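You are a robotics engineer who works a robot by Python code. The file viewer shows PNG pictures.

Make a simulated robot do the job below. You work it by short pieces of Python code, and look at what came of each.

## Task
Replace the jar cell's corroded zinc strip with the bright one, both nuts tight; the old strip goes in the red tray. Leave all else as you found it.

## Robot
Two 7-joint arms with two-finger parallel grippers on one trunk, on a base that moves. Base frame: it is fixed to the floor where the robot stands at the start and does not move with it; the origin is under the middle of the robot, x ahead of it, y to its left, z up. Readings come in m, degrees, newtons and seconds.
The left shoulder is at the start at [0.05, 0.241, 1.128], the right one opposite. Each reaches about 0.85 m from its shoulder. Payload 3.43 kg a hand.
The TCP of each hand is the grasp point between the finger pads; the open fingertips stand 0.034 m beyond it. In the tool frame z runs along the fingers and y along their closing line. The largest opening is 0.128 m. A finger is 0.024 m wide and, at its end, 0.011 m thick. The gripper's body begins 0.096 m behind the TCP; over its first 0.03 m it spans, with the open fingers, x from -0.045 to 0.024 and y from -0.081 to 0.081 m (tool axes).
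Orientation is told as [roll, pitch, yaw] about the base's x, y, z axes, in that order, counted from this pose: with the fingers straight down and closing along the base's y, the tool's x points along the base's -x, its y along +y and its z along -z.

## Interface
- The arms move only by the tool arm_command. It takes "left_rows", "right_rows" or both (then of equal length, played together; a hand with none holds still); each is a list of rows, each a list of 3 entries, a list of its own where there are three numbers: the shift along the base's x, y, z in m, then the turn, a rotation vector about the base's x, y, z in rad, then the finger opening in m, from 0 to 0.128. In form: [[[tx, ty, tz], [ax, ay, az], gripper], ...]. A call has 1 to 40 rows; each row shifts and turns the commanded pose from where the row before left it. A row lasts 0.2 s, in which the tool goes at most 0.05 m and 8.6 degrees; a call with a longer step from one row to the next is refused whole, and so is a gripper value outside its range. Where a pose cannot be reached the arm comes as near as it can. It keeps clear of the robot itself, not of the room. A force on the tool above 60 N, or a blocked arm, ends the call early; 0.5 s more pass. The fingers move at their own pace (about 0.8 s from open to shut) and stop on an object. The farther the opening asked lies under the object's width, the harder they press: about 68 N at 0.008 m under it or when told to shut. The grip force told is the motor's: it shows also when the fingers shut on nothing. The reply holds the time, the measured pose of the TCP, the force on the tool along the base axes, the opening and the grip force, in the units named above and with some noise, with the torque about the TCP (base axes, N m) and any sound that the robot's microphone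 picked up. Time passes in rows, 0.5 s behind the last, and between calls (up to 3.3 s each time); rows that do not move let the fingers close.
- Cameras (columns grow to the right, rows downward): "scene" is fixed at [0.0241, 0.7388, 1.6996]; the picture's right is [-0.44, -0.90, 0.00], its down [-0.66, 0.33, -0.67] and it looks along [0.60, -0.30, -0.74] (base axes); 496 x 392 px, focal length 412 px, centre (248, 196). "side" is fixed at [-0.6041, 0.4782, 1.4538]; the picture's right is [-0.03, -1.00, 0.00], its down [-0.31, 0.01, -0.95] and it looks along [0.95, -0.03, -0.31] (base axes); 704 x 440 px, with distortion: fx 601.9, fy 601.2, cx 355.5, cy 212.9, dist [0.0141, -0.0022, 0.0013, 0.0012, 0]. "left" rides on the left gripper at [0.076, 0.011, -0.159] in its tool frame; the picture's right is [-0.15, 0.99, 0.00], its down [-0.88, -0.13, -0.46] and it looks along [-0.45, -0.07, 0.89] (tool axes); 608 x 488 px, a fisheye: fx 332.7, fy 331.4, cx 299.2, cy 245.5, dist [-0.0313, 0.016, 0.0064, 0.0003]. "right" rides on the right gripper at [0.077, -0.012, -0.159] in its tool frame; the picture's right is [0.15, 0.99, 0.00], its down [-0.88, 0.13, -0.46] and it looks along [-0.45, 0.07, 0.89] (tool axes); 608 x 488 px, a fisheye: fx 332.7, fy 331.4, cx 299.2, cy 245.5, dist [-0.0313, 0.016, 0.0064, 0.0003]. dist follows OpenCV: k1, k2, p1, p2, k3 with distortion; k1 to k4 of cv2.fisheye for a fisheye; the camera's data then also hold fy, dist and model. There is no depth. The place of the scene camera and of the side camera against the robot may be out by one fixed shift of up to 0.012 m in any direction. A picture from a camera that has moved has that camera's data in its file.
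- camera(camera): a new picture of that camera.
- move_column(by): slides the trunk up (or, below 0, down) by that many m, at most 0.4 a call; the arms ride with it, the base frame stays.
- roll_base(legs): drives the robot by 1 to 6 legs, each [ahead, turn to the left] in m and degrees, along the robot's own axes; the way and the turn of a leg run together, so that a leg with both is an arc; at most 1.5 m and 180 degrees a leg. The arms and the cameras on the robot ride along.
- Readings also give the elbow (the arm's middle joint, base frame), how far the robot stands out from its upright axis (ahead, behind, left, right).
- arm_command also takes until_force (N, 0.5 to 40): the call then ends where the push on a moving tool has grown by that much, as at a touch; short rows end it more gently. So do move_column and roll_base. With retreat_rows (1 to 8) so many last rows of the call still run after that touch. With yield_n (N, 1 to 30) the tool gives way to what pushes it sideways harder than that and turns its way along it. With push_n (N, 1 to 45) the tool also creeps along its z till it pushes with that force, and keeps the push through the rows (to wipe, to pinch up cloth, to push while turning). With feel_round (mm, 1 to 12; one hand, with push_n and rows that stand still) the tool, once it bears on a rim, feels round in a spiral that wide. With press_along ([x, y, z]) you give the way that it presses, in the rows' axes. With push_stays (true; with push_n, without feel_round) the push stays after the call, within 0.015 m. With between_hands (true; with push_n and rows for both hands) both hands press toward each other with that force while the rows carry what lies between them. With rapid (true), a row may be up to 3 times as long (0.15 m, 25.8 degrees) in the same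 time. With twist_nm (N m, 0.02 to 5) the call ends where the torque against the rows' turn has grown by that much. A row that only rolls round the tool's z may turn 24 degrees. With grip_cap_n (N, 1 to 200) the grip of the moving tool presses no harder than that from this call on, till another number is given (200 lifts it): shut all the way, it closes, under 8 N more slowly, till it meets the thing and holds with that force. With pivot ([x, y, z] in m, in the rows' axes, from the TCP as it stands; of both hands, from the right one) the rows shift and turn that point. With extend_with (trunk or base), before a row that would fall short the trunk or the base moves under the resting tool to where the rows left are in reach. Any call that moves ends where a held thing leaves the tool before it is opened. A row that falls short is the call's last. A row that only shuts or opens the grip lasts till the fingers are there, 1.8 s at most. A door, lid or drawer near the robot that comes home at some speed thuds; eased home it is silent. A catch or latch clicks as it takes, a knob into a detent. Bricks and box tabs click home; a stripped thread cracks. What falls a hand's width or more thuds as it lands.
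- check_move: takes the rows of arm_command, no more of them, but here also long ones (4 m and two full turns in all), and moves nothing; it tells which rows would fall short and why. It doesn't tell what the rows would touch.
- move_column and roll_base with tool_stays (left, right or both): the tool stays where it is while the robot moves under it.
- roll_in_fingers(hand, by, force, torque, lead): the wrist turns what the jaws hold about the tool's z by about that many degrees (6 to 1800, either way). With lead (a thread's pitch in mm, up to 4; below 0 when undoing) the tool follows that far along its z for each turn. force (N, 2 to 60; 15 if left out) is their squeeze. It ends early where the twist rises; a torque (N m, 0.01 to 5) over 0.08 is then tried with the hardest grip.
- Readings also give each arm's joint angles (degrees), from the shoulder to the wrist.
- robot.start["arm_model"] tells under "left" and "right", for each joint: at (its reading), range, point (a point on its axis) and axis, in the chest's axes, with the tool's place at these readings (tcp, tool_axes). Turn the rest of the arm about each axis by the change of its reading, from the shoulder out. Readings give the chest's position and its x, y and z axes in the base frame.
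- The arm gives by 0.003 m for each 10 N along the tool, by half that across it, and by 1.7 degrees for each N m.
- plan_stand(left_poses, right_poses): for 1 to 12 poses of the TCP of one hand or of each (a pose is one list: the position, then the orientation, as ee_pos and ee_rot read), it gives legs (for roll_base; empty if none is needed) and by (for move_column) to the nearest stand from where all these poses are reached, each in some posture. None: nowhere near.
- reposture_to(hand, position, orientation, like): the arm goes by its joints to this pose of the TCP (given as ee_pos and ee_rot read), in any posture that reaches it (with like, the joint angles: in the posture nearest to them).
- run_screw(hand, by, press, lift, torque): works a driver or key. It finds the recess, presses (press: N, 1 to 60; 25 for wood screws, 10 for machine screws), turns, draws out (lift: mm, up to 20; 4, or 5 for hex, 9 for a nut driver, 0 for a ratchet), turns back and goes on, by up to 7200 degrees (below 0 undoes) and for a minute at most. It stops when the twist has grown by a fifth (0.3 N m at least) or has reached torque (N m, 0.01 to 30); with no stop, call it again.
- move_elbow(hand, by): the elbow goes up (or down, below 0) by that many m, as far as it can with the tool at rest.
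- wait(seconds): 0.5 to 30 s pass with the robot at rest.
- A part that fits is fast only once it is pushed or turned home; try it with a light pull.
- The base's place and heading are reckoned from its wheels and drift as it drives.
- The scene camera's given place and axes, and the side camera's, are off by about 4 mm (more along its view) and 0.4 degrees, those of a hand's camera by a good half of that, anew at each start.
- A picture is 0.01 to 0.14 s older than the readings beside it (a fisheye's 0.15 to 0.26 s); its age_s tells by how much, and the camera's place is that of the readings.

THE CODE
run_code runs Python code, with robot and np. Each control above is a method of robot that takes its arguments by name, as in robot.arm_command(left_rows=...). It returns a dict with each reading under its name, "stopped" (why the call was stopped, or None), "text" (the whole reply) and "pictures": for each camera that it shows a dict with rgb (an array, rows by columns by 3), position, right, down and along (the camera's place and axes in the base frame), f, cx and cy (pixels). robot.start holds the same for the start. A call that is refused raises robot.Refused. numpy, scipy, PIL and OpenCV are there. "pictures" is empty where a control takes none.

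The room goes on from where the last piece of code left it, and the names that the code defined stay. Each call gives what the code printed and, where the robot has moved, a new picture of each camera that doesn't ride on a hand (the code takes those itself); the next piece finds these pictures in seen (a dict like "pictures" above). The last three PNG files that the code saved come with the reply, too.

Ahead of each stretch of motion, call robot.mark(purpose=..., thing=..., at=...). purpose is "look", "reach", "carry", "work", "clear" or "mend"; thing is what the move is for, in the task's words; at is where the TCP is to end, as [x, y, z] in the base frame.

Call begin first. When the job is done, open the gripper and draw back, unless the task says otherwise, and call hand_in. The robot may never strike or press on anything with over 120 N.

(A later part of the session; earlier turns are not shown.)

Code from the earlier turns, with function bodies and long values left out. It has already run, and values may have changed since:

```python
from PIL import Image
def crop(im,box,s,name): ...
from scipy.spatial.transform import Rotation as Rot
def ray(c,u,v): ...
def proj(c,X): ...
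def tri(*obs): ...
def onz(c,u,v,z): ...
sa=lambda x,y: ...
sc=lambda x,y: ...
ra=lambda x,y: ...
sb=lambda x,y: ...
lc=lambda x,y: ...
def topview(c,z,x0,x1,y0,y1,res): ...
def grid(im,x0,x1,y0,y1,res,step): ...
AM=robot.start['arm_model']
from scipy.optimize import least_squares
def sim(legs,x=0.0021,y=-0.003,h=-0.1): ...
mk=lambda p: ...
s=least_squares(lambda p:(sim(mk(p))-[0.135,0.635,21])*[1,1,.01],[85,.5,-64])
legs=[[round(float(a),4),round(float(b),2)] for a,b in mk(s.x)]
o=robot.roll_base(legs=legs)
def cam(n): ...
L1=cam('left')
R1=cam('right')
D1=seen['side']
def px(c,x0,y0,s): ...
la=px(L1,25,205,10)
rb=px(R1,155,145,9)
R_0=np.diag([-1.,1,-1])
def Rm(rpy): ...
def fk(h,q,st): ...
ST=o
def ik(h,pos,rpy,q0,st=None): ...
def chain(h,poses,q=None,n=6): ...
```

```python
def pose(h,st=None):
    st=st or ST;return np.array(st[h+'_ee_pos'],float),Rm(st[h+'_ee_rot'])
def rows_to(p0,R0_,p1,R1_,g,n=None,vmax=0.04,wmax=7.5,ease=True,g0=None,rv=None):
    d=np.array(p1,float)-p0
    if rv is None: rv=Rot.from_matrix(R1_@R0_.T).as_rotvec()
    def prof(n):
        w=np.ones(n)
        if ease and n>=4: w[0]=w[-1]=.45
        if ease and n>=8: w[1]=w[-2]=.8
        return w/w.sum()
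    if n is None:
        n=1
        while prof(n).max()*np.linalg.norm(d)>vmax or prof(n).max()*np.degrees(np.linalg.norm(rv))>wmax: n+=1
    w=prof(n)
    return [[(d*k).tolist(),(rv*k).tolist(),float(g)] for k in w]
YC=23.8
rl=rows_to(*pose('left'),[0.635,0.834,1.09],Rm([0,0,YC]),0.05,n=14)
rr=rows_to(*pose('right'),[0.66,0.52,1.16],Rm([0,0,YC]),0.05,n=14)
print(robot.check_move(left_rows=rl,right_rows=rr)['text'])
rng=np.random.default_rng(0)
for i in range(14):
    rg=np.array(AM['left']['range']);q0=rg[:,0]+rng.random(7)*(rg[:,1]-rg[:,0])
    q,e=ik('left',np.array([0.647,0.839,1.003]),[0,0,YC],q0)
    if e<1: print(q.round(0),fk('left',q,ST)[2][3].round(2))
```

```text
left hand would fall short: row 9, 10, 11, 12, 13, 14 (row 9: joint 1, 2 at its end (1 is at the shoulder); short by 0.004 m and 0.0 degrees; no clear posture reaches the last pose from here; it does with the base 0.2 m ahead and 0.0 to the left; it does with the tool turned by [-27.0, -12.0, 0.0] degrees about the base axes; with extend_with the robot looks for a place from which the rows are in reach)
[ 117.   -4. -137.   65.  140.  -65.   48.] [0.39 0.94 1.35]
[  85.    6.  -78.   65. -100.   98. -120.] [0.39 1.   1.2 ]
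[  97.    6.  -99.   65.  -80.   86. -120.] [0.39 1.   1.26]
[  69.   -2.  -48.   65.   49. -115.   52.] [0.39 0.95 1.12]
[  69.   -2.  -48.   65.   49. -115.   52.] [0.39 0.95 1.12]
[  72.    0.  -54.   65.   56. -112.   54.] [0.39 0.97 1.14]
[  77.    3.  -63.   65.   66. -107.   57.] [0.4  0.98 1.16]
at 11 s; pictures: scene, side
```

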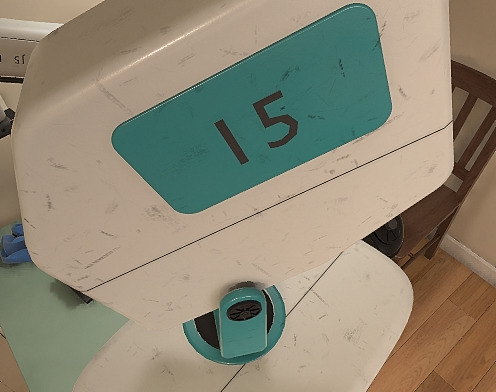

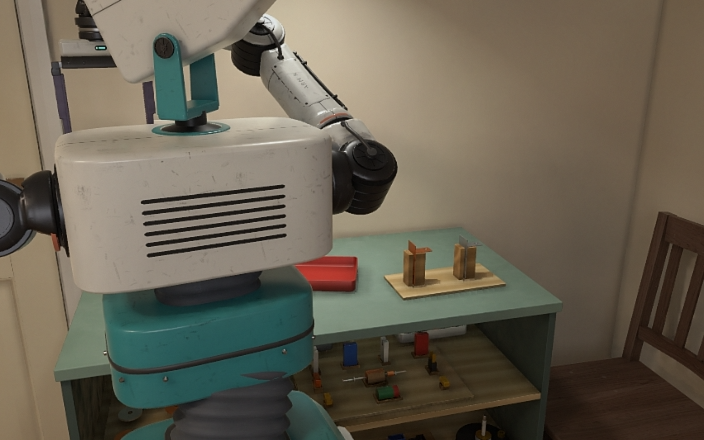

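```python
def upd(o):
    global ST
    ST={**ST,**{k:v for k,v in o.items() if k!='pictures'}};return o
def brief(o,h):
    print(h,'t',o['clock'],'stop:',o['stopped'],'pos',o[h+'_ee_pos'],'rot',o[h+'_ee_rot'],'F',o[h+'_contact_force'],'T',o[h+'_torque'],'w',o[h+'_grip_width'],'gf',o[h+'_grip_force'],'q',o[h+'_joint angles'])
    known=('clock','left_','right_','trunk travel','robot x','stands out','chest ')
    for ln in o['text'].split('\n'):
        if not ln.startswith(known): print('   >',ln)
tgt=[0.69,0.56,1.18]
robot.mark(purpose='reach',thing='corroded zinc strip',at=tgt)
o=upd(robot.arm_command(right_rows=rows_to(*pose('right'),tgt,Rm([0,0,YC]),0.022)));print(o['text'])
R2=cam('right')
tgt=[0.642,0.845,1.12]
q,e=ik('left',np.array(tgt),[0,0,-30],np.array([108,6,-100,60,108,-95,5.]));print(q.round(0),e)
robot.mark(purpose='reach',thing='zinc nut',at=tgt)
o=upd(robot.reposture_to(hand='left',position=tgt,orientation=[0,0,-30],like=q.round(1).tolist()));print(o['text'])
L2=cam('left');R3=cam('right');ST2=dict(ST)
Image.fromarray(np.hstack([L2['rgb'],R3['rgb']])).save('a.png')
```

```text
clock: 14.0
left_ee_pos: [0.3778, 1.1909, 1.2644]
left_ee_rot: [0.1, 0.0, 21.7]
left_contact_force: [-0.3, -0.8, 0.2]
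left_torque: [0.01, 0.0, 0.02]
left_grip_width: 0.1277
left_grip_force: 0.1
left_joint angles: [-16.7, 130.6, 29.2, 78.0, 127.2, -103.4, 9.0]
left_elbow: [0.1003, 1.1118, 1.4189]
right_ee_pos: [0.6895, 0.5591, 1.1787]
right_ee_rot: [0.0, 0.1, 23.7]
right_contact_force: [0.0, -0.6, -0.1]
right_torque: [0.0, 0.02, -0.05]
right_grip_width: 0.022
right_grip_force: 0.2
right_joint angles: [121.6, 45.6, -100.4, 88.9, -67.9, 102.9, -138.3]
right_elbow: [0.5546, 0.3049, 1.3418]
right joints allow a turn about the tool's z of: [320.0, -30.0]
trunk travel left (down, up): [-0.394, 0.007]
robot x, y, heading: [0.1573, 0.6317, 21.4]
stands out: [0.52, 0.28, 0.54, 0.516]
chest position: [0.1552, 0.6282, 1.2233]
chest axes: [[0.9295, 0.3688, 0.0001], [-0.3688, 0.9295, 0.0], [-0.0001, 0.0, 1.0]]
[109.   6. -97.  61. 109. -95.   3.] 8.720648609052989e-05
clock: 19.1
left_ee_pos: [0.6418, 0.8446, 1.1188]
left_ee_rot: [0.2, -0.1, -30.1]
left_contact_force: [-0.1, 0.5, 1.1]
left_torque: [0.0, -0.01, -0.01]
left_grip_width: 0.1277
left_grip_force: 0.0
left_joint angles: [110.5, 6.0, -99.3, 61.3, 111.1, -93.7, 2.6]
left_elbow: [0.3801, 0.9901, 1.3299]
right_ee_pos: [0.6897, 0.5592, 1.1786]
right_ee_rot: [-0.1, 0.1, 23.7]
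right_contact_force: [-0.7, 0.5, -0.3]
right_torque: [0.0, 0.0, -0.03]
right_grip_width: 0.022
right_grip_force: 0.0
right_joint angles: [122.6, 45.5, -101.9, 88.9, -67.3, 102.2, -138.6]
right_elbow: [0.5519, 0.303, 1.3428]
trunk travel left (down, up): [-0.394, 0.007]
robot x, y, heading: [0.1573, 0.6318, 21.4]
stands out: [0.604, 0.28, 0.321, 0.516]
chest position: [0.1552, 0.6283, 1.2235]
chest axes: [[0.9295, 0.3688, 0.0], [-0.3688, 0.9295, 0.0], [0.0, 0.0, 1.0]]
at 19 s; pictures: scene, side, a.png
```

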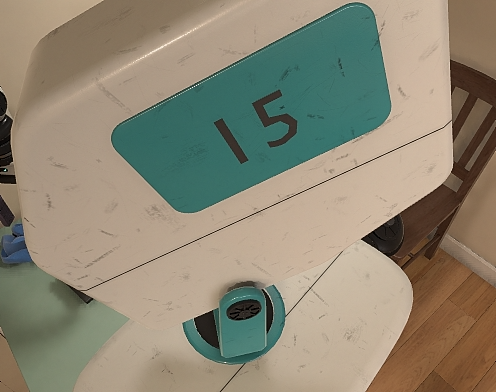

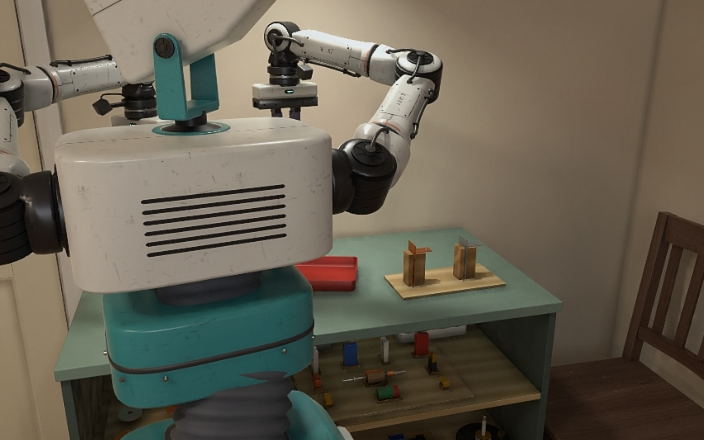

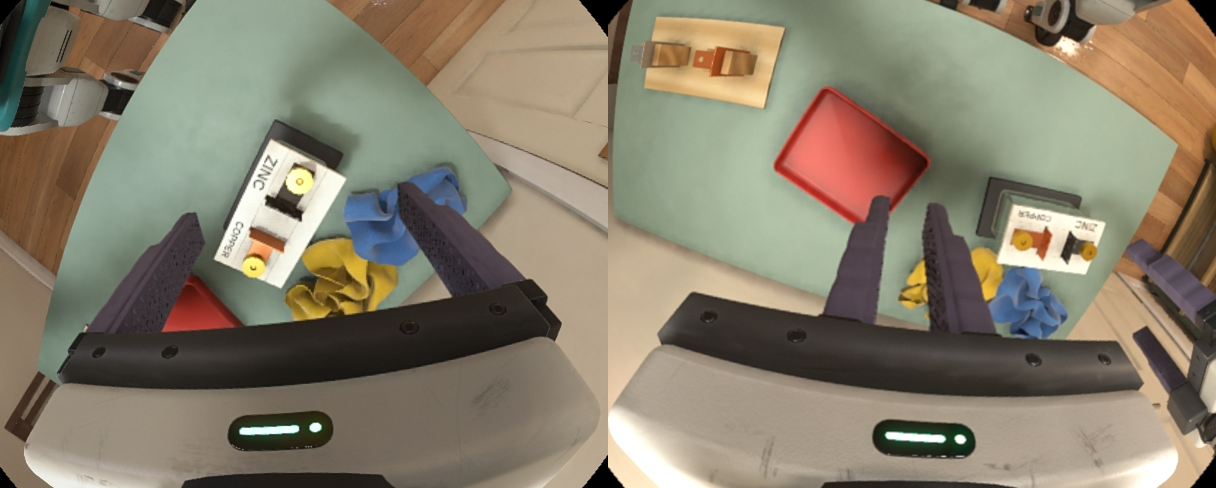

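```python
def avgcam(n,k=4):
    cs=[cam(n) for _ in range(k)]
    c=dict(cs[-1]);c['rgb']=np.mean([x['rgb'] for x in cs],0).round().astype(np.uint8)
    for a in ('position','right','down','along'): c[a]=np.mean([x[a] for x in cs],0)
    c['spread']=np.std([x['position'] for x in cs],0)
    return c
x=robot.camera(camera='left');print(x['text'],[k for k in x])
L2=avgcam('left');R3=avgcam('right');print(L2['spread'],L2['position'])
crop(L2['rgb'],(205,130,355,295),7,'a.png')
crop(R3['rgb'],(380,190,510,285),9,'b.png')
crop(R3['rgb'],(200,180,400,340),6,'c.png')
```

```text
taken ['stopped', 'text', 'taken', 'pictures']
[0. 0. 0.] [0.5811 0.8933 1.2789]
at 19 s; pictures: a.png, b.png, c.png
```

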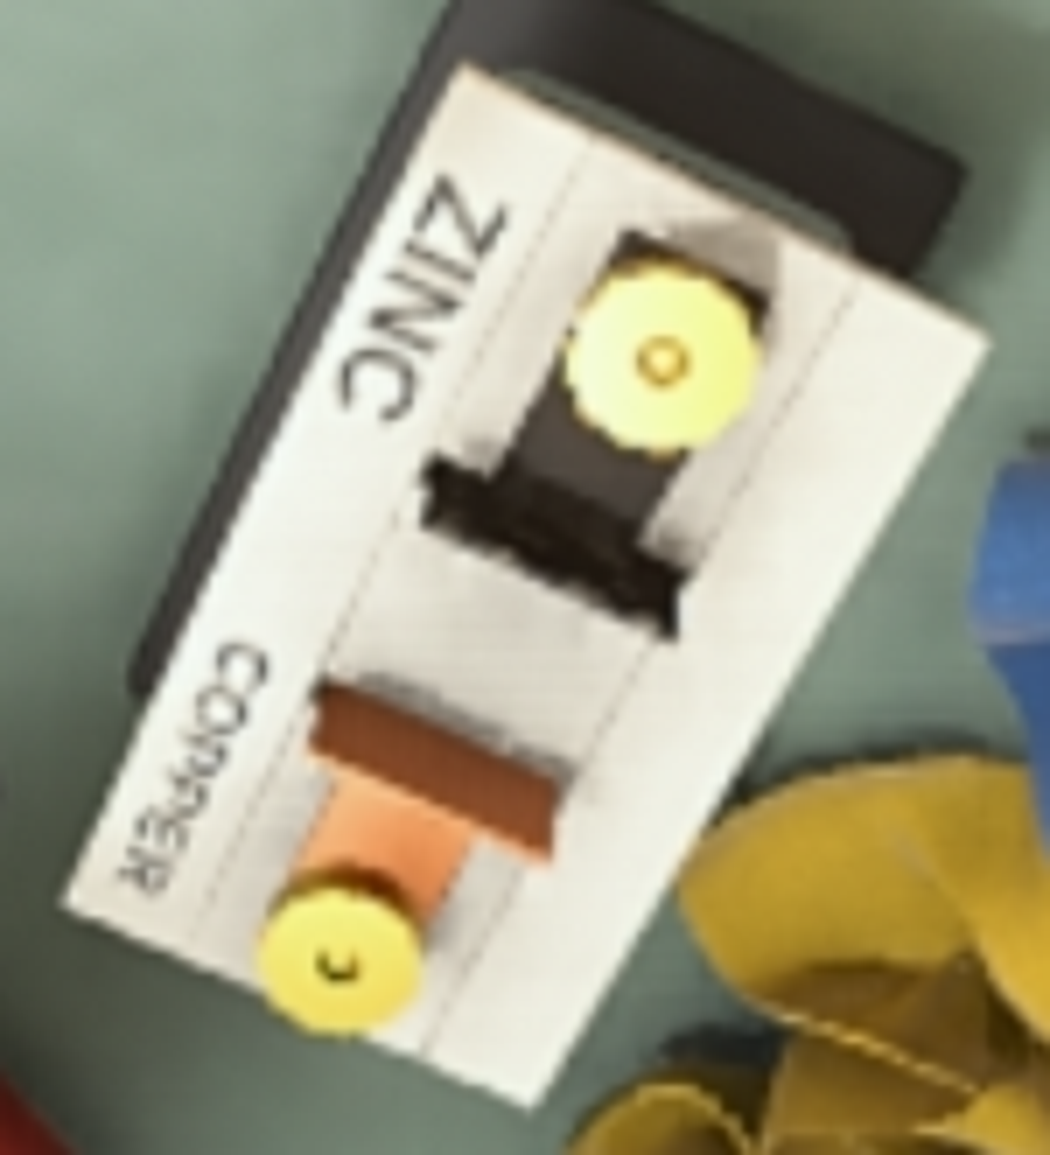

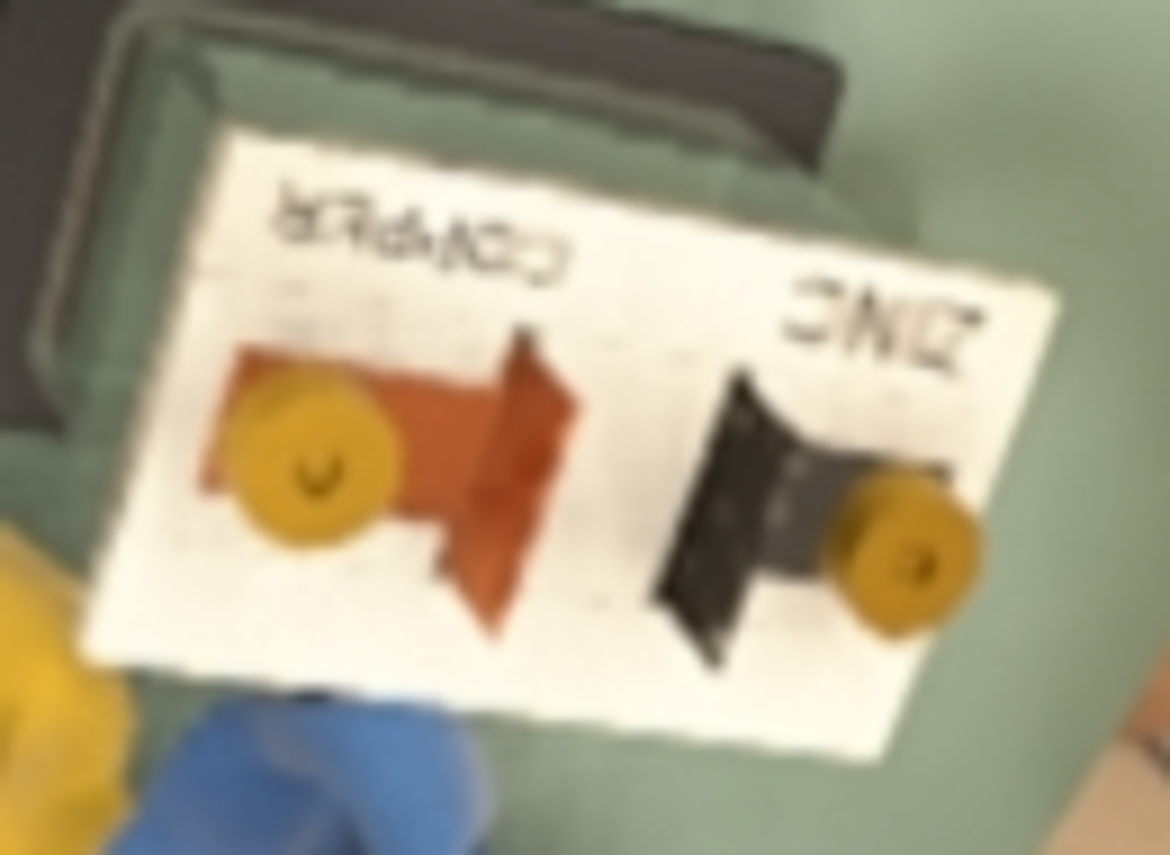

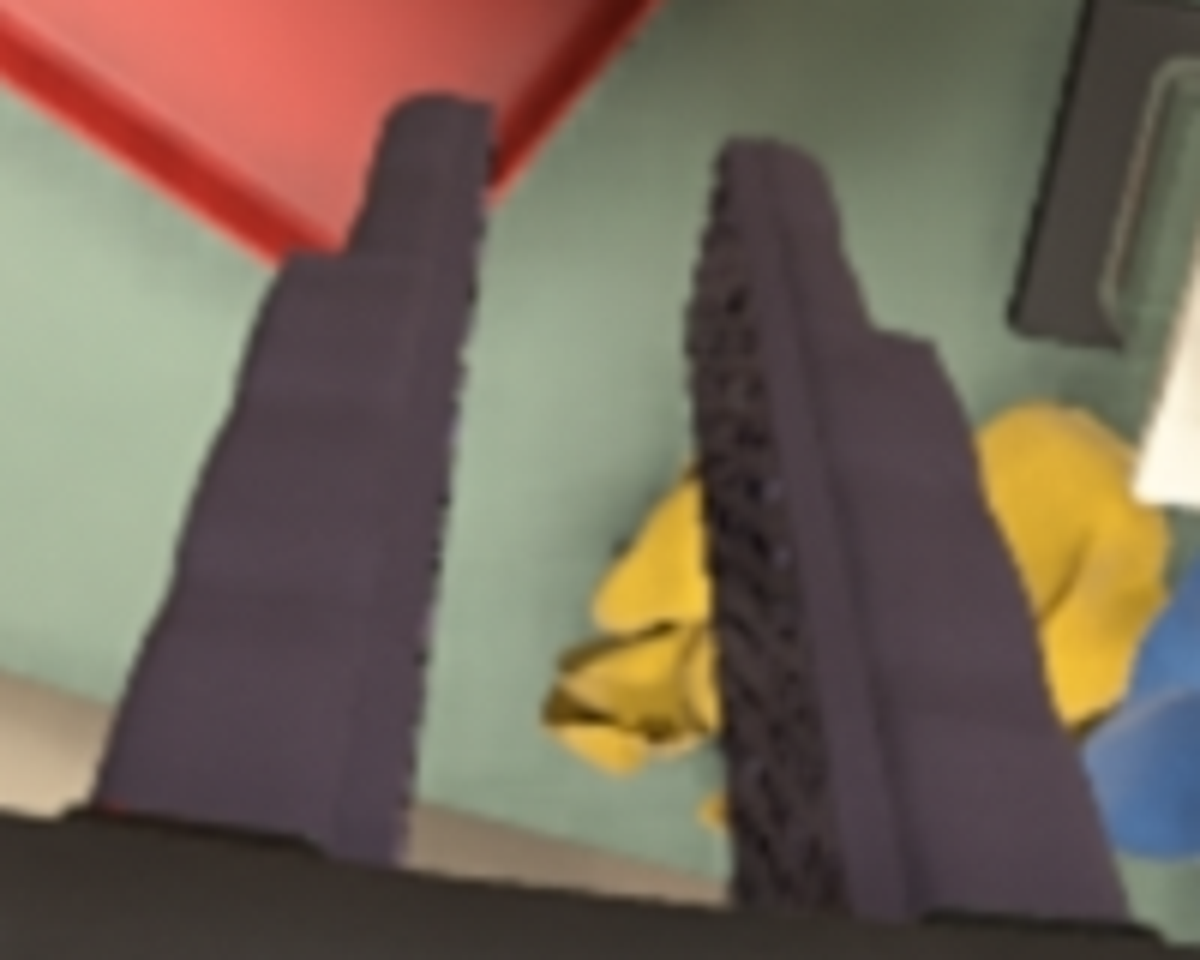

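```python
l2=px(L2,205,130,7);r3=px(R3,380,190,9)
OBS={'nutZ':[la(553,556),rb(763,574),l2(661,361),r3(915,566)],
'nutC':[la(210,636),l2(339,966),r3(320,473)],
'FL':[la(585,300),rb(920,310),l2(463,66),r3(1060,296)],
'FR':[la(112,436),rb(70,260),l2(61,905),r3(230,132)],
'BL':[la(758,695),rb(885,778),l2(991,343),r3(880,766)],
'BR':[la(278,782),l2(531,1110),r3(80,660)],
'ztf':[la(383,512),rb(562,450),l2(421,518),r3(800,448)],
'ztb':[la(464,688),rb(556,678),l2(676,634),r3(715,668)]}
for k,v in OBS.items(): print(k,tri(*v))
print('nut dia',np.linalg.norm(onz(*l2(565,358),.98)-onz(*l2(760,362),.98)),'post',np.linalg.norm(onz(*l2(640,361),.98)-onz(*l2(683,361),.98)))
# camera in the tool frame, and finger corners
def toolcam(c,h,st):
    p,R=pose(h,st);d=dict(c);d['position']=R.T@(c['position']-p)
    for a in ('right','down','along'): d[a]=R.T@c[a]
    return d
TR=toolcam(R3,'right',ST2);TL=toolcam(L2,'left',ST2)
print(TR['position'],TL['position'])
def onplane(c,u,v,n,dd):
    o,d=ray(c,u,v);n=np.array(n,float);return (o+d*(dd-n@o)/(n@d)).round(4)
t=px(TR,200,180,6)
for uv in [(492,105),(395,100),(728,138),(815,155),(350,252),(285,252),(872,328),(935,343),(405,860)]: print(uv,onplane(*t(*uv),[1,0,0],0.012))
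print(proj(TR,[[0.012,-0.011,0.034],[0.012,0.011,0.034]]),t(492,105)[1:],t(728,138)[1:])
```

```text
nutZ (array([0.6509, 0.8377, 0.9747]), [0.0027, 0.0018, 0.0017, 0.0027])
nutC (array([0.6948, 0.7389, 0.9756]), [0.0021, 0.0025, 0.0014])
FL (array([0.6034, 0.8403, 0.9585]), [0.0027, 0.002, 0.0018, 0.0025])
FR (array([0.6643, 0.7034, 0.9589]), [0.0025, 0.0019, 0.0019, 0.002])
BL (array([0.6815, 0.8739, 0.96  ]), [0.0024, 0.002, 0.0018, 0.0031])
BR (array([0.742 , 0.7367, 0.9601]), [0.0024, 0.0032, 0.0015])
ztf (array([0.6469, 0.7994, 0.9802]), [0.0024, 0.0026, 0.0017, 0.0034])
ztb (array([0.6825, 0.815 , 0.9805]), [0.0029, 0.0017, 0.0025, 0.0025])
nut dia 0.025978837541352825 post 0.005685068161420772
[ 0.07670707 -0.01019051 -0.15794882] [ 0.07665872  0.01225042 -0.16019225]
(492, 105) [ 0.012  -0.0109  0.0323]
(395, 100) [ 0.012  -0.0205  0.0299]
(728, 138) [0.012  0.0131 0.0322]
(815, 155) [0.012  0.022  0.0309]
(350, 252) [ 0.012  -0.0206 -0.0093]
(285, 252) [ 0.012  -0.0257 -0.0109]
(872, 328) [ 0.012   0.0225 -0.0104]
(935, 343) [ 0.012   0.0277 -0.0117]
(405, 860) [ 0.012  -0.01   -0.0827]
[[281.505917   196.09316   ]
 [317.25959383 201.0608673 ]] (281.5, 197.0) (320.8333333333333, 202.5)
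at 19 s; pictures: none, as the robot has not moved
```

```python
CMD={}
def go(h,pos,rpy,g,show=True,mv={},**kw):
    rows=rows_to(*pose(h),pos,Rm(rpy),g,**mv)
    o=upd(robot.arm_command(**{h+'_rows':rows},**kw))
    if show: brief(o,h)
    return o
robot.mark(purpose='reach',thing='zinc nut',at=[0.651,0.838,0.999])
go('left',[0.651,0.838,1.035],[0,0,-111],0.038)
L3=avgcam('left');R4=avgcam('right');ST3=dict(ST)
crop(L3['rgb'],(180,120,460,320),4.5,'a.png')
crop(R4['rgb'],(380,190,608,370),5,'b.png')
```

```text
left t 22.1 stop: None pos [0.6522, 0.8367, 1.0366] rot [-0.2, -0.1, -110.9] F [-0.3, -0.4, -0.4] T [0.02, 0.0, 0.0] w 0.0381 gf 0.1 q [99.9, 5.1, -97.3, 62.0, 101.8, -89.4, -76.5]
   > left joints allow a turn about the tool's z of: [90.0, -260.0]
at 22 s; pictures: scene, side, a.png, b.png
```

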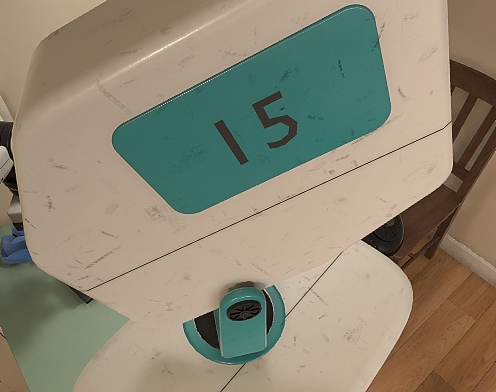

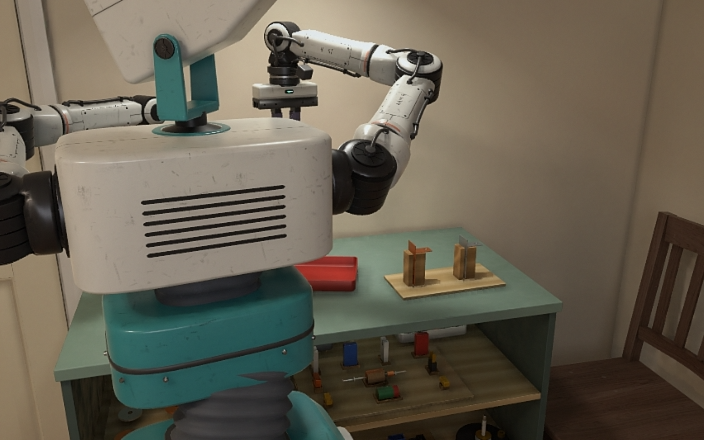

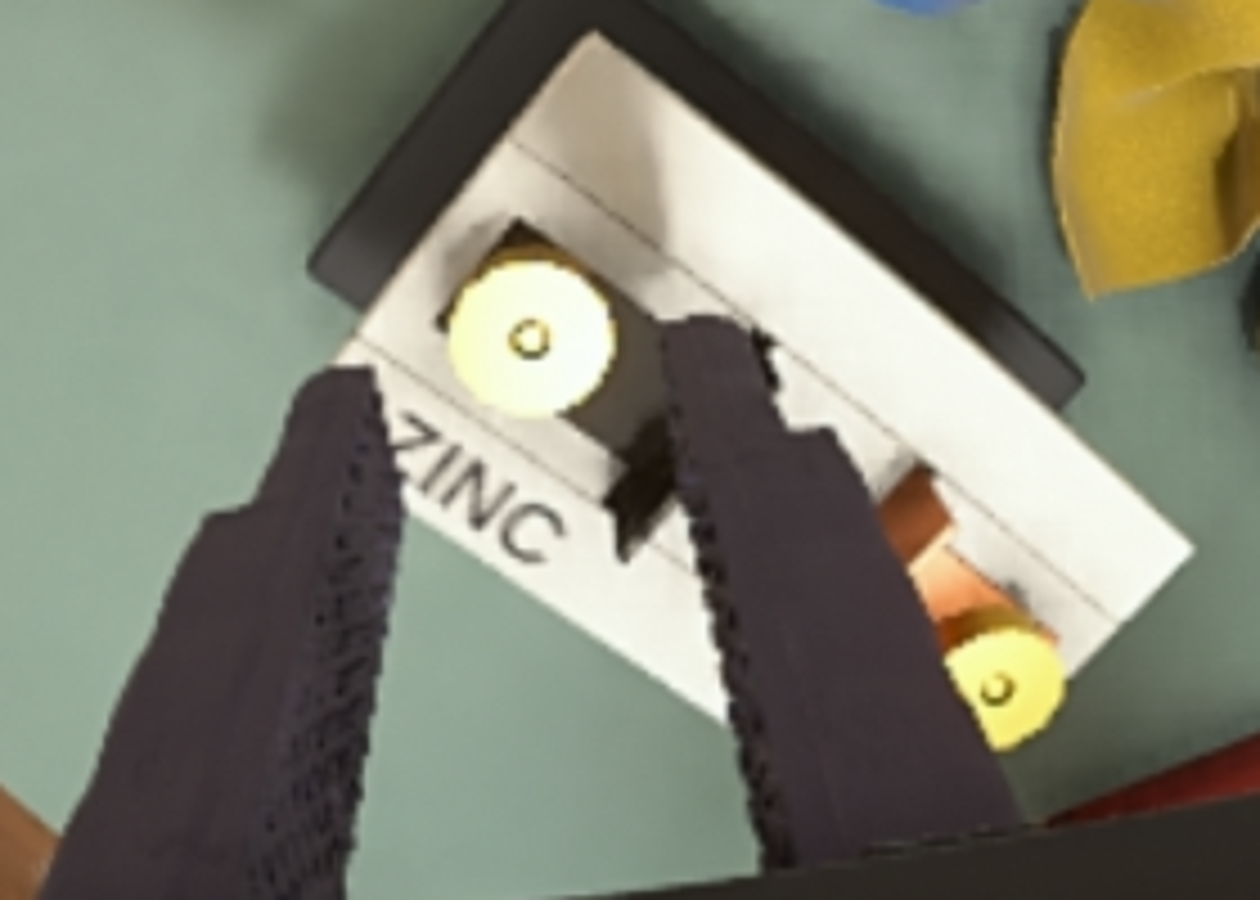

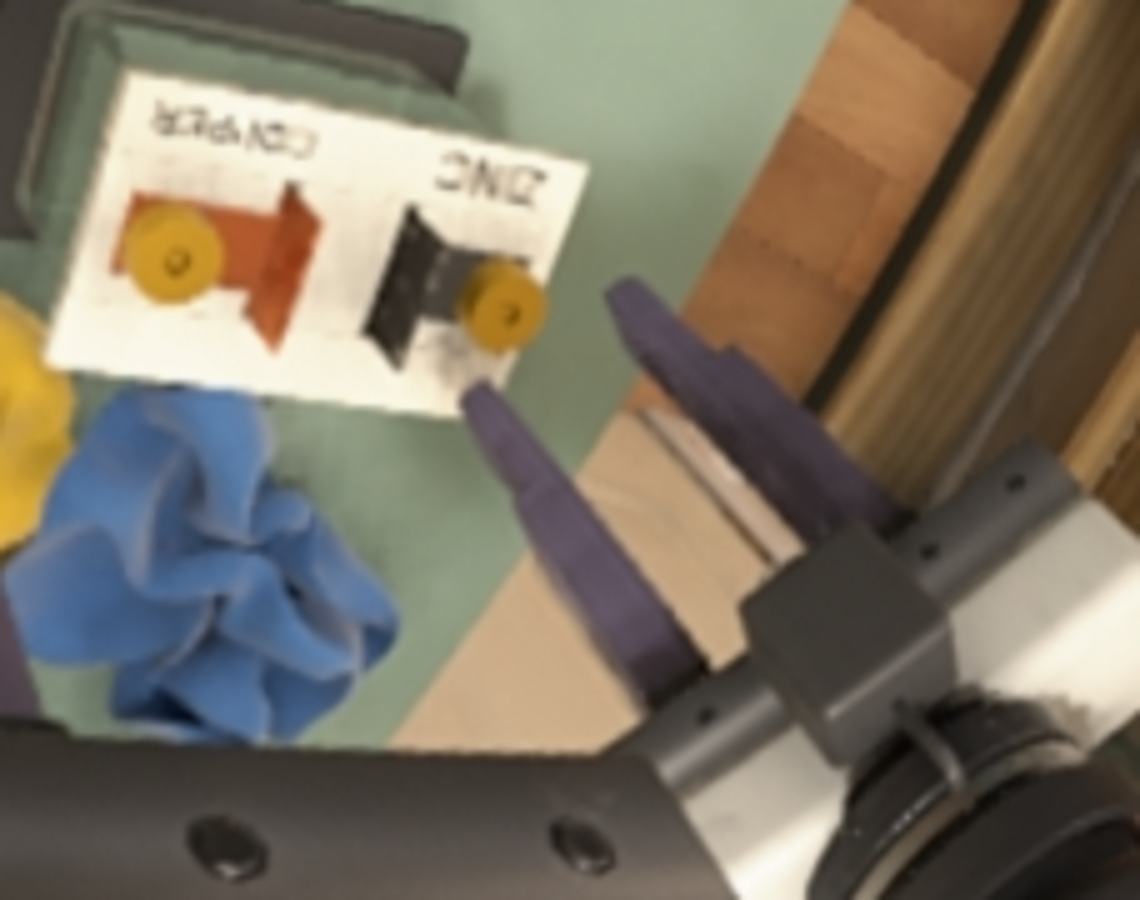

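```python
l3=px(L3,180,120,4.5)
OBS['nutZ'].append(l3(531,339));OBS['nutC'].append(l3(997,688));OBS['BL'].append(l3(595,36));OBS['BR'].append(l3(1195,549));OBS['ztf'].append(l3(623,560))
for c,h,n in [(L1,'left','L1'),(L2,'left','L2'),(L3,'left','L3'),(R1,'right','R1'),(R3,'right','R3')]: c['hand']=h;c['name']=n
def adj(c,e):
    A=np.stack([c['right'],c['down'],c['along']],1);d=dict(c)
    d['position']=np.array(c['position'])+A@e[:3]*1e-3
    A2=A@Rot.from_rotvec(np.radians(e[3:])).as_matrix()
    d['right'],d['down'],d['along']=A2.T;return d
def bundle(OBS,verbose=True):
    names=list(OBS);views=sorted({o[0]['name'] for v in OBS.values() for o in v})
    X0=np.concatenate([tri(*OBS[k])[0]*1000 for k in names])
    def un(x): return {'left':x[:6],'right':x[6:12]},{v:x[12+6*i:18+6*i] for i,v in enumerate(views)},{k:x[12+6*len(views)+3*i:][:3]/1000 for i,k in enumerate(names)}
    by={v:[(k,o) for k in names for o in OBS[k] if o[0]['name']==v] for v in views}
    def f(x):
        E,V,X=un(x);r=[]
        for v in views:
            c=by[v][0][1][0];c2=adj(c,E[c['hand']]+V[v])
            r.append(((proj(c2,[X[k] for k,o in by[v]])-np.array([o[1:] for k,o in by[v]]))/0.4).ravel())
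        for h in E: r.append(E[h]/[2,2,2.5,.25,.25,.25])
        for v in views: r.append(V[v]/np.array([.4,.4,.4,.07,.07,.07])/(2.5 if v in('L1','R1') else 1))
        return np.concatenate(r)
    s=least_squares(f,np.r_[np.zeros(12+6*len(views)),X0])
    E,V,X=un(s.x);sd=np.sqrt(np.diag(np.linalg.inv(s.jac.T@s.jac)));sE,_,sX=un(sd)
    if verbose:
        print('cost',2*s.cost,len(s.fun)-len(s.x))
        for h in E: print(h,E[h].round(2),sE[h].round(2))
        for v in V: print(v,V[v].round(2))
        for k in X: print(k,X[k].round(4),(sX[k]*1000).round(1))
    return E,V,X
E,V,X=bundle(OBS)
print(tri(l2(661,361),l3(531,339)))
TL3=toolcam(L3,'left',ST3);print(TL3['position'])
for T in (TL3,adj(TL3,E['left'])):
    t=px(T,180,120,4.5)
    print([onplane(*t(*uv),[0,0,1],0.034) for uv in [(372,368),(662,323)]],[onplane(*t(*uv),[1,0,0],0.012) for uv in [(207,516),(831,429),(252,505),(787,432)]])
```

```text
cost 48.10798257054981 46
left [ 0.66  0.9  -0.45  0.08  0.38 -0.08] [0.92 1.28 1.72 0.19 0.16 0.16]
right [ 1.65  0.05  1.17  0.02 -0.06 -0.17] [1.47 1.52 1.84 0.19 0.16 0.16]
L1 [ 0.81 -0.05  0.08  0.01  0.13  0.11]
L2 [-0.18 -0.01  0.21  0.01 -0.04  0.05]
L3 [ 0.08  0.05 -0.23 -0.01  0.05 -0.07]
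R1 [-0.24  0.45 -0.04 -0.1  -0.08  0.04]
R3 [ 0.1  -0.07  0.04  0.02  0.01 -0.02]
nutZ [0.6527 0.8402 0.97  ] [0.6 0.6 2.2]
nutC [0.696  0.7416 0.9714] [0.7 0.8 2.2]
FL [0.6047 0.8426 0.9537] [0.7 0.7 2.3]
FR [0.666  0.7048 0.9549] [0.8 0.8 2.3]
BL [0.6842 0.8766 0.9545] [0.7 0.7 2.4]
BR [0.7435 0.7395 0.9558] [0.8 0.8 2.4]
ztf [0.6484 0.8012 0.9763] [0.6 0.7 2.2]
ztb [0.6843 0.8174 0.976 ] [0.7 0.7 2.3]
(array([0.651 , 0.8397, 0.968 ]), [0.0017, 0.0017])
[ 0.07833472  0.01020867 -0.15917357]
[array([ 0.0144, -0.0231,  0.034 ]), array([0.015, 0.017, 0.034])] [array([ 0.012 , -0.0395, -0.0036]), array([ 0.012 ,  0.0333, -0.0031]), array([ 0.012 , -0.0342, -0.0023]), array([ 0.012 ,  0.0283, -0.0024])]
[array([ 0.0135, -0.0213,  0.034 ]), array([0.0142, 0.0189, 0.034 ])] [array([ 0.012 , -0.0372, -0.0059]), array([ 0.012 ,  0.0348, -0.0052]), array([ 0.012 , -0.032 , -0.0046]), array([ 0.012 ,  0.0299, -0.0044])]
at 22 s; pictures: none, as the robot has not moved
```

```python
# nominal camera mounts in the tool frames
def mount(h):
    s=1 if h=='left' else -1
    A=np.array([[-0.146*s,0.9893,0],[-0.880,-0.1298*s,-0.4568],[-0.4519,-0.0667*s,0.8896]]).T
    U,_,Vt=np.linalg.svd(A);return np.array([0.0764,0.0113,-0.1592] if h=='left' else [0.0766,-0.0116,-0.1590]),U@Vt
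print([np.round(T[a],4) for T in (TL,TL3,TR) for a in ('right','along')])
def campose(h,c=None):
    c=c or cam(h);t,A=mount(h)
    U,_,Vt=np.linalg.svd(np.stack([c['right'],c['down'],c['along']],1)@A.T);R=U@Vt
    return np.array(c['position'])-R@t,R
def rpy(R): return Rot.from_matrix(R@R_0).as_euler('xyz',degrees=True)
def tcam(h,c):
    t,A=mount(h);d=dict(c);d['position']=t;d['right'],d['down'],d['along']=A.T;return d
for c in (L2,L3,R3): p,R=campose(c['hand'],c);print(p.round(4),rpy(R).round(2))
SYM={'left':[(l3(372,368),l3(662,323),'z'),(l3(207,516),l3(831,429),'x'),(l3(252,505),l3(787,432),'x')]}
t=px(R3,200,180,6);SYM['right']=[(t(492,105),t(728,138),'z'),(t(350,252),t(872,328),'x'),(t(285,252),t(935,343),'x')]
def symres(E):
    r=[]
    for h in SYM:
        for a,b,k in SYM[h]:
            T=adj(tcam(h,a[0]),E[h]);pl=([0,0,1],0.034) if k=='z' else ([1,0,0],0.012)
            def hit(uv):
                o,d=ray(T,*uv);n=np.array(pl[0],float);return o+d*(pl[1]-n@o)/(n@d)
            m=(hit(a[1:])+hit(b[1:]))/2
            r.append(m[1]/0.0005)
            if k=='z': r.append((m[0]-0.012)/0.001)
    return np.array(r)
PRI=[]
def bundle(OBS,verbose=True):
    names=list(OBS);views=sorted({o[0]['name'] for v in OBS.values() for o in v})
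    X0=np.concatenate([tri(*OBS[k])[0]*1000 for k in names])
    def un(x): return {'left':x[:6],'right':x[6:12]},{v:x[12+6*i:18+6*i] for i,v in enumerate(views)},{k:x[12+6*len(views)+3*i:][:3]/1000 for i,k in enumerate(names)}
    by={v:[(k,o) for k in names for o in OBS[k] if o[0]['name']==v] for v in views}
    def f(x):
        E,V,X=un(x);r=[symres(E),np.array([p(X) for p in PRI])]
        for v in views:
            c=by[v][0][1][0];c2=adj(c,E[c['hand']]+V[v])
            r.append(((proj(c2,[X[k] for k,o in by[v]])-np.array([o[1:] for k,o in by[v]]))/0.4).ravel())
        for h in E: r.append(E[h]/[2,2,2.5,.25,.25,.25])
        for v in views: r.append(V[v]/np.array([.4,.4,.4,.07,.07,.07])/(2.5 if v in('L1','R1') else 1))
        return np.concatenate(r)
    s=least_squares(f,np.r_[np.zeros(12+6*len(views)),X0],diff_step=None)
    E,V,X=un(s.x);sd=np.sqrt(np.diag(np.linalg.inv(s.jac.T@s.jac)));sE,_,sX=un(sd)
    if verbose:
        print('cost',2*s.cost,len(s.fun)-len(s.x),symres(E).round(1))
        for h in E: print(h,E[h].round(2),sE[h].round(2))
        for k in X: print(k,X[k].round(4),(sX[k]*1000).round(1))
    return E,V,X
E,V,X=bundle(OBS)
def go(h,pos,rpy_,g,show=True,mv={},extra=[],**kw):
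    rows=rows_to(*campose(h),pos,Rm(rpy_),g,**mv)+extra
    o=upd(robot.arm_command(**{h+'_rows':rows},**kw))
    if show:
        brief(o,h);p,R=campose(h);print('   campose',p.round(4),rpy(R).round(2))
    return o
NZ=X['nutZ'].copy()
assert np.linalg.norm(NZ-[0.6527,0.8402,0.970])<0.004
go('left',[NZ[0],NZ[1],NZ[2]+0.0235],[0,0,-111],0.035,mv=dict(vmax=0.005),until_force=4)
L4=avgcam('left');R5=avgcam('right');ST4=dict(ST)
crop(L4['rgb'],(180,120,460,320),4.5,'a.png')
crop(R5['rgb'],(380,190,608,370),5,'b.png')
```

```text
[array([-1.477e-01,  9.890e-01,  6.000e-04]), array([-0.4511, -0.0679,  0.8899]), array([-0.1487,  0.9888,  0.0031]), array([-0.4502, -0.0705,  0.8901]), array([ 0.1471,  0.9892, -0.0022]), array([-0.4483,  0.0686,  0.8913])]
[0.6418 0.8454 1.1197] [  0.17  -0.06 -30.2 ]
[0.6514 0.8394 1.0365] [  -0.36   -0.   -111.06]
[0.6883 0.5605 1.1773] [-1.000e-02  3.300e-01  2.377e+01]
cost 51.48585127188812 54 [-0.1 -0.1  0.4  0.6  0.2 -0.6 -0.   0.1]
left [-0.26  0.7   0.21  0.13  0.43 -0.04] [0.56 1.02 1.57 0.19 0.14 0.16]
right [ 0.95 -1.28  1.06  0.01 -0.02 -0.13] [0.56 1.07 1.75 0.19 0.15 0.16]
nutZ [0.6522 0.8401 0.9689] [0.5 0.6 1.8]
nutC [0.6955 0.7413 0.9701] [0.6 0.7 1.8]
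FL [0.6041 0.8425 0.9527] [0.6 0.6 1.9]
FR [0.6654 0.7045 0.9535] [0.6 0.7 1.8]
BL [0.6837 0.8766 0.9534] [0.5 0.6 2. ]
BR [0.7431 0.7391 0.9544] [0.7 0.7 1.9]
ztf [0.6478 0.8011 0.9752] [0.5 0.6 1.7]
ztb [0.6838 0.8172 0.9749] [0.6 0.6 1.9]
left t 24.5 stop: None pos [0.6522, 0.8387, 0.9937] rot [0.2, -0.1, -111.1] F [-0.9, 0.7, 2.7] T [-0.02, -0.05, -0.05] w 0.0352 gf 0.0 q [96.5, 5.7, -99.9, 63.6, 100.0, -84.6, -75.8]
   > left joints allow a turn about the tool's z of: [90.0, -250.0]
   campose [0.6515 0.8378 0.9949] [ 1.8000e-01 -7.0000e-02 -1.1112e+02]
at 25 s; pictures: scene, side, a.png, b.png
```

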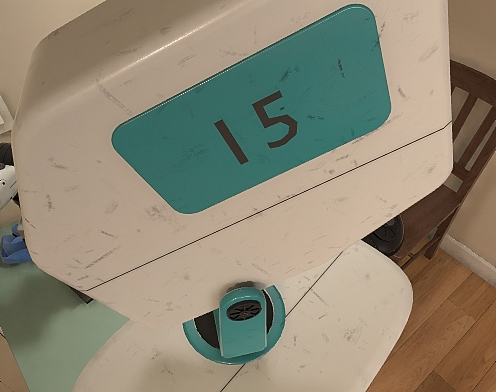

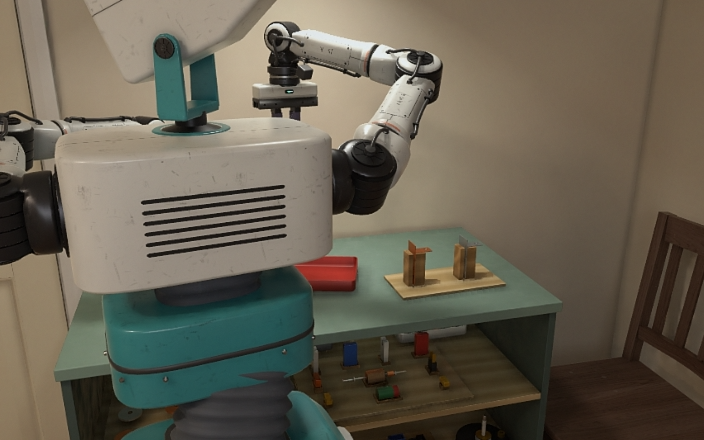

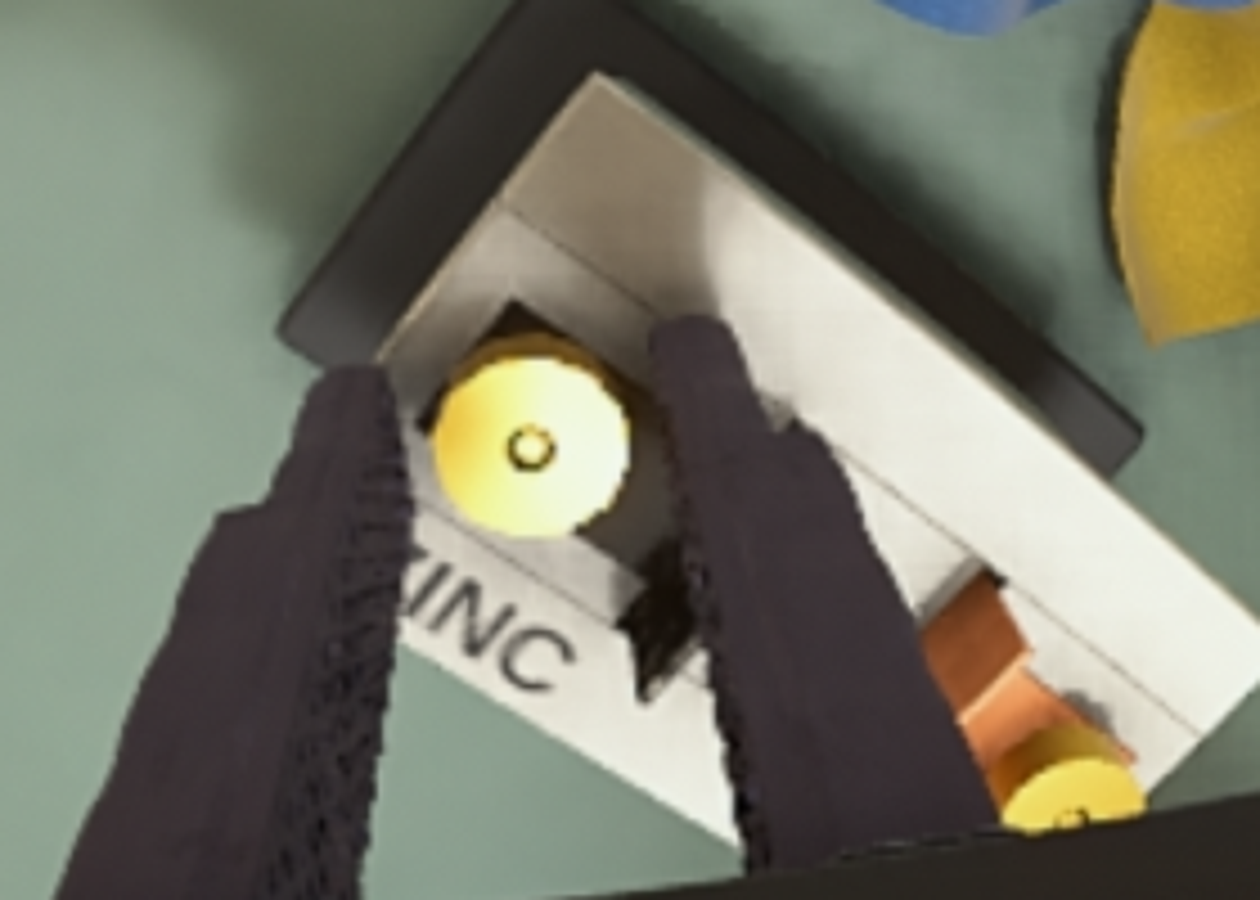

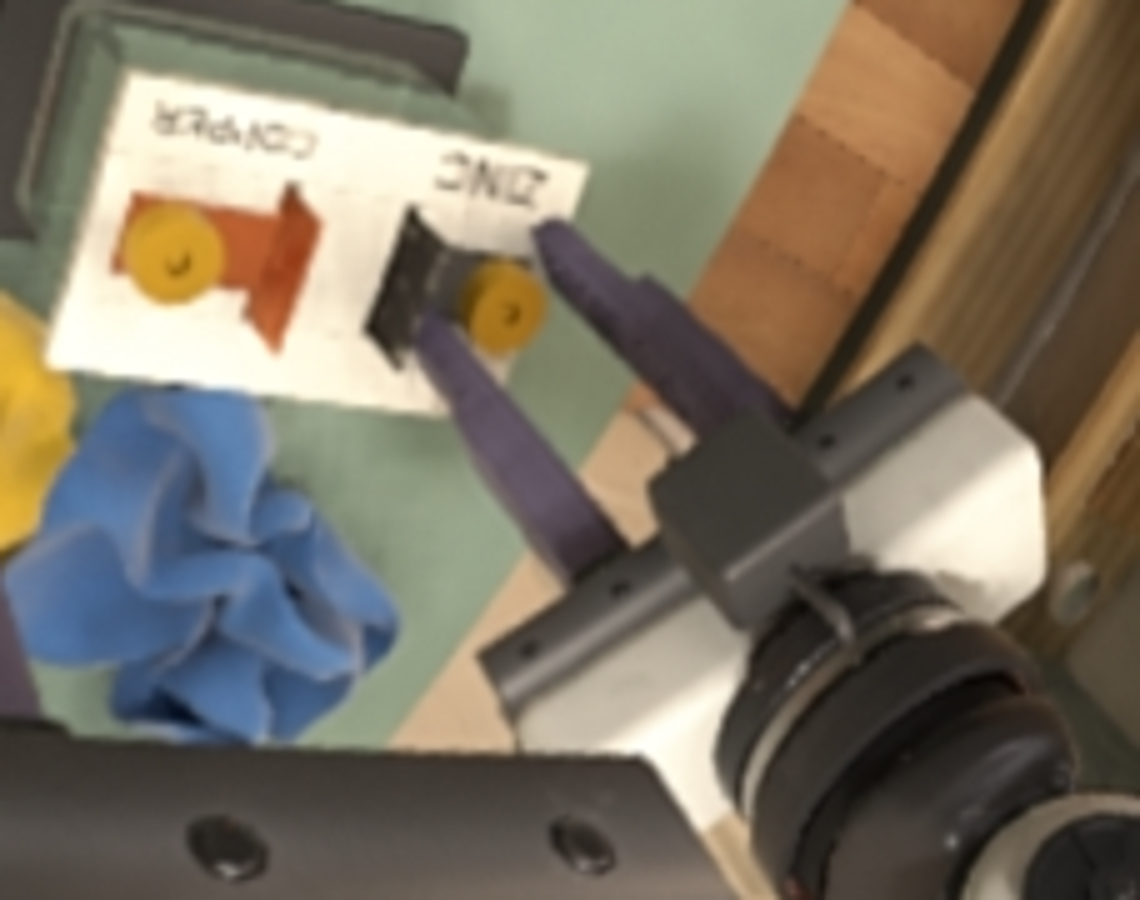

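```python
o=upd(robot.wait(seconds=0.5));brief(o,'left');p,R=campose('left');print(p.round(4),rpy(R).round(2))
L4b=cam('left')
print(fk('left',o['left_joint angles'],o)[0])
l4=px(L4,180,120,4.5);L4['hand']='left';L4['name']='L4'
T=adj(tcam('left',L4),E['left']);t=px(T,180,120,4.5)
for z in (0.018,0.020,0.022,0.025):
    print(z,onplane(*t(531,448),[0,0,1],z),np.linalg.norm(onplane(*t(432,458),[0,0,1],z)-onplane(*t(629,437),[0,0,1],z)))
OBS['nutZ'].append(l4(531,448));OBS['BL'].append(l4(595,77));OBS['ztf'].append(l4(645,703));OBS['nutC'].append(l4(1073,822))
E,V,X=bundle(OBS);print(V)
```

```text
left t 25.0 stop: None pos [0.6521, 0.8387, 0.9936] rot [0.2, -0.1, -111.1] F [-0.8, 0.4, 3.1] T [-0.03, -0.02, 0.0] w 0.0352 gf 0.1 q [96.5, 5.8, -99.9, 63.7, 100.0, -84.5, -75.7]
[0.6515 0.8379 0.9948] [ 2.6000e-01 -6.0000e-02 -1.1113e+02]
[0.6527837  0.83838929 0.99339068]
0.018 [0.0031 0.0007 0.018 ] 0.025412595302329904
0.02 [0.0023 0.0005 0.02  ] 0.025712448347055557
0.022 [0.0014 0.0004 0.022 ] 0.026009421369957462
0.025 [0.0002 0.0003 0.025 ] 0.026412118430750687
cost 82.16995723637622 62 [-0.4 -0.1  0.   0.3  0.2 -0.7 -0.   0. ]
left [-0.24  0.14  0.58 -0.01  0.37  0.05] [0.55 0.99 1.52 0.18 0.14 0.16]
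right [ 0.81 -1.25  0.72 -0.02  0.02 -0.13] [0.55 1.07 1.74 0.19 0.14 0.16]
nutZ [0.652  0.8396 0.9706] [0.4 0.5 1.7]
nutC [0.6955 0.7411 0.9713] [0.5 0.6 1.7]
FL [0.6042 0.8421 0.9541] [0.5 0.6 1.8]
FR [0.6653 0.7043 0.9548] [0.6 0.7 1.8]
BL [0.6831 0.8761 0.9554] [0.5 0.5 1.9]
BR [0.7426 0.7389 0.956 ] [0.6 0.7 1.8]
ztf [0.6478 0.8006 0.9767] [0.4 0.5 1.7]
ztb [0.6836 0.8168 0.9764] [0.5 0.6 1.8]
{'L1': array([ 0.64825355,  0.02578363,  0.04011764, -0.00141233,  0.10160087,
        0.08608817]), 'L2': array([-0.20552265,  0.00912209,  0.10959746,  0.01116191, -0.03863646,
        0.02099854]), 'L3': array([ 0.39538526,  0.69636037, -0.27935828, -0.09058163,  0.11262222,
       -0.11887449]), 'L4': array([-0.3278135 , -0.66899382,  0.18310587,  0.07470212, -0.0658002 ,
        0.08540655]), 'R1': array([-0.31071493,  0.56341656, -0.0154435 , -0.12929523, -0.08484668,
        0.03301527]), 'R3': array([ 0.13409248, -0.01365972,  0.03802429,  0.00496289,  0.02062882,
       -0.01432859])}
at 25 s; pictures: scene, side
```

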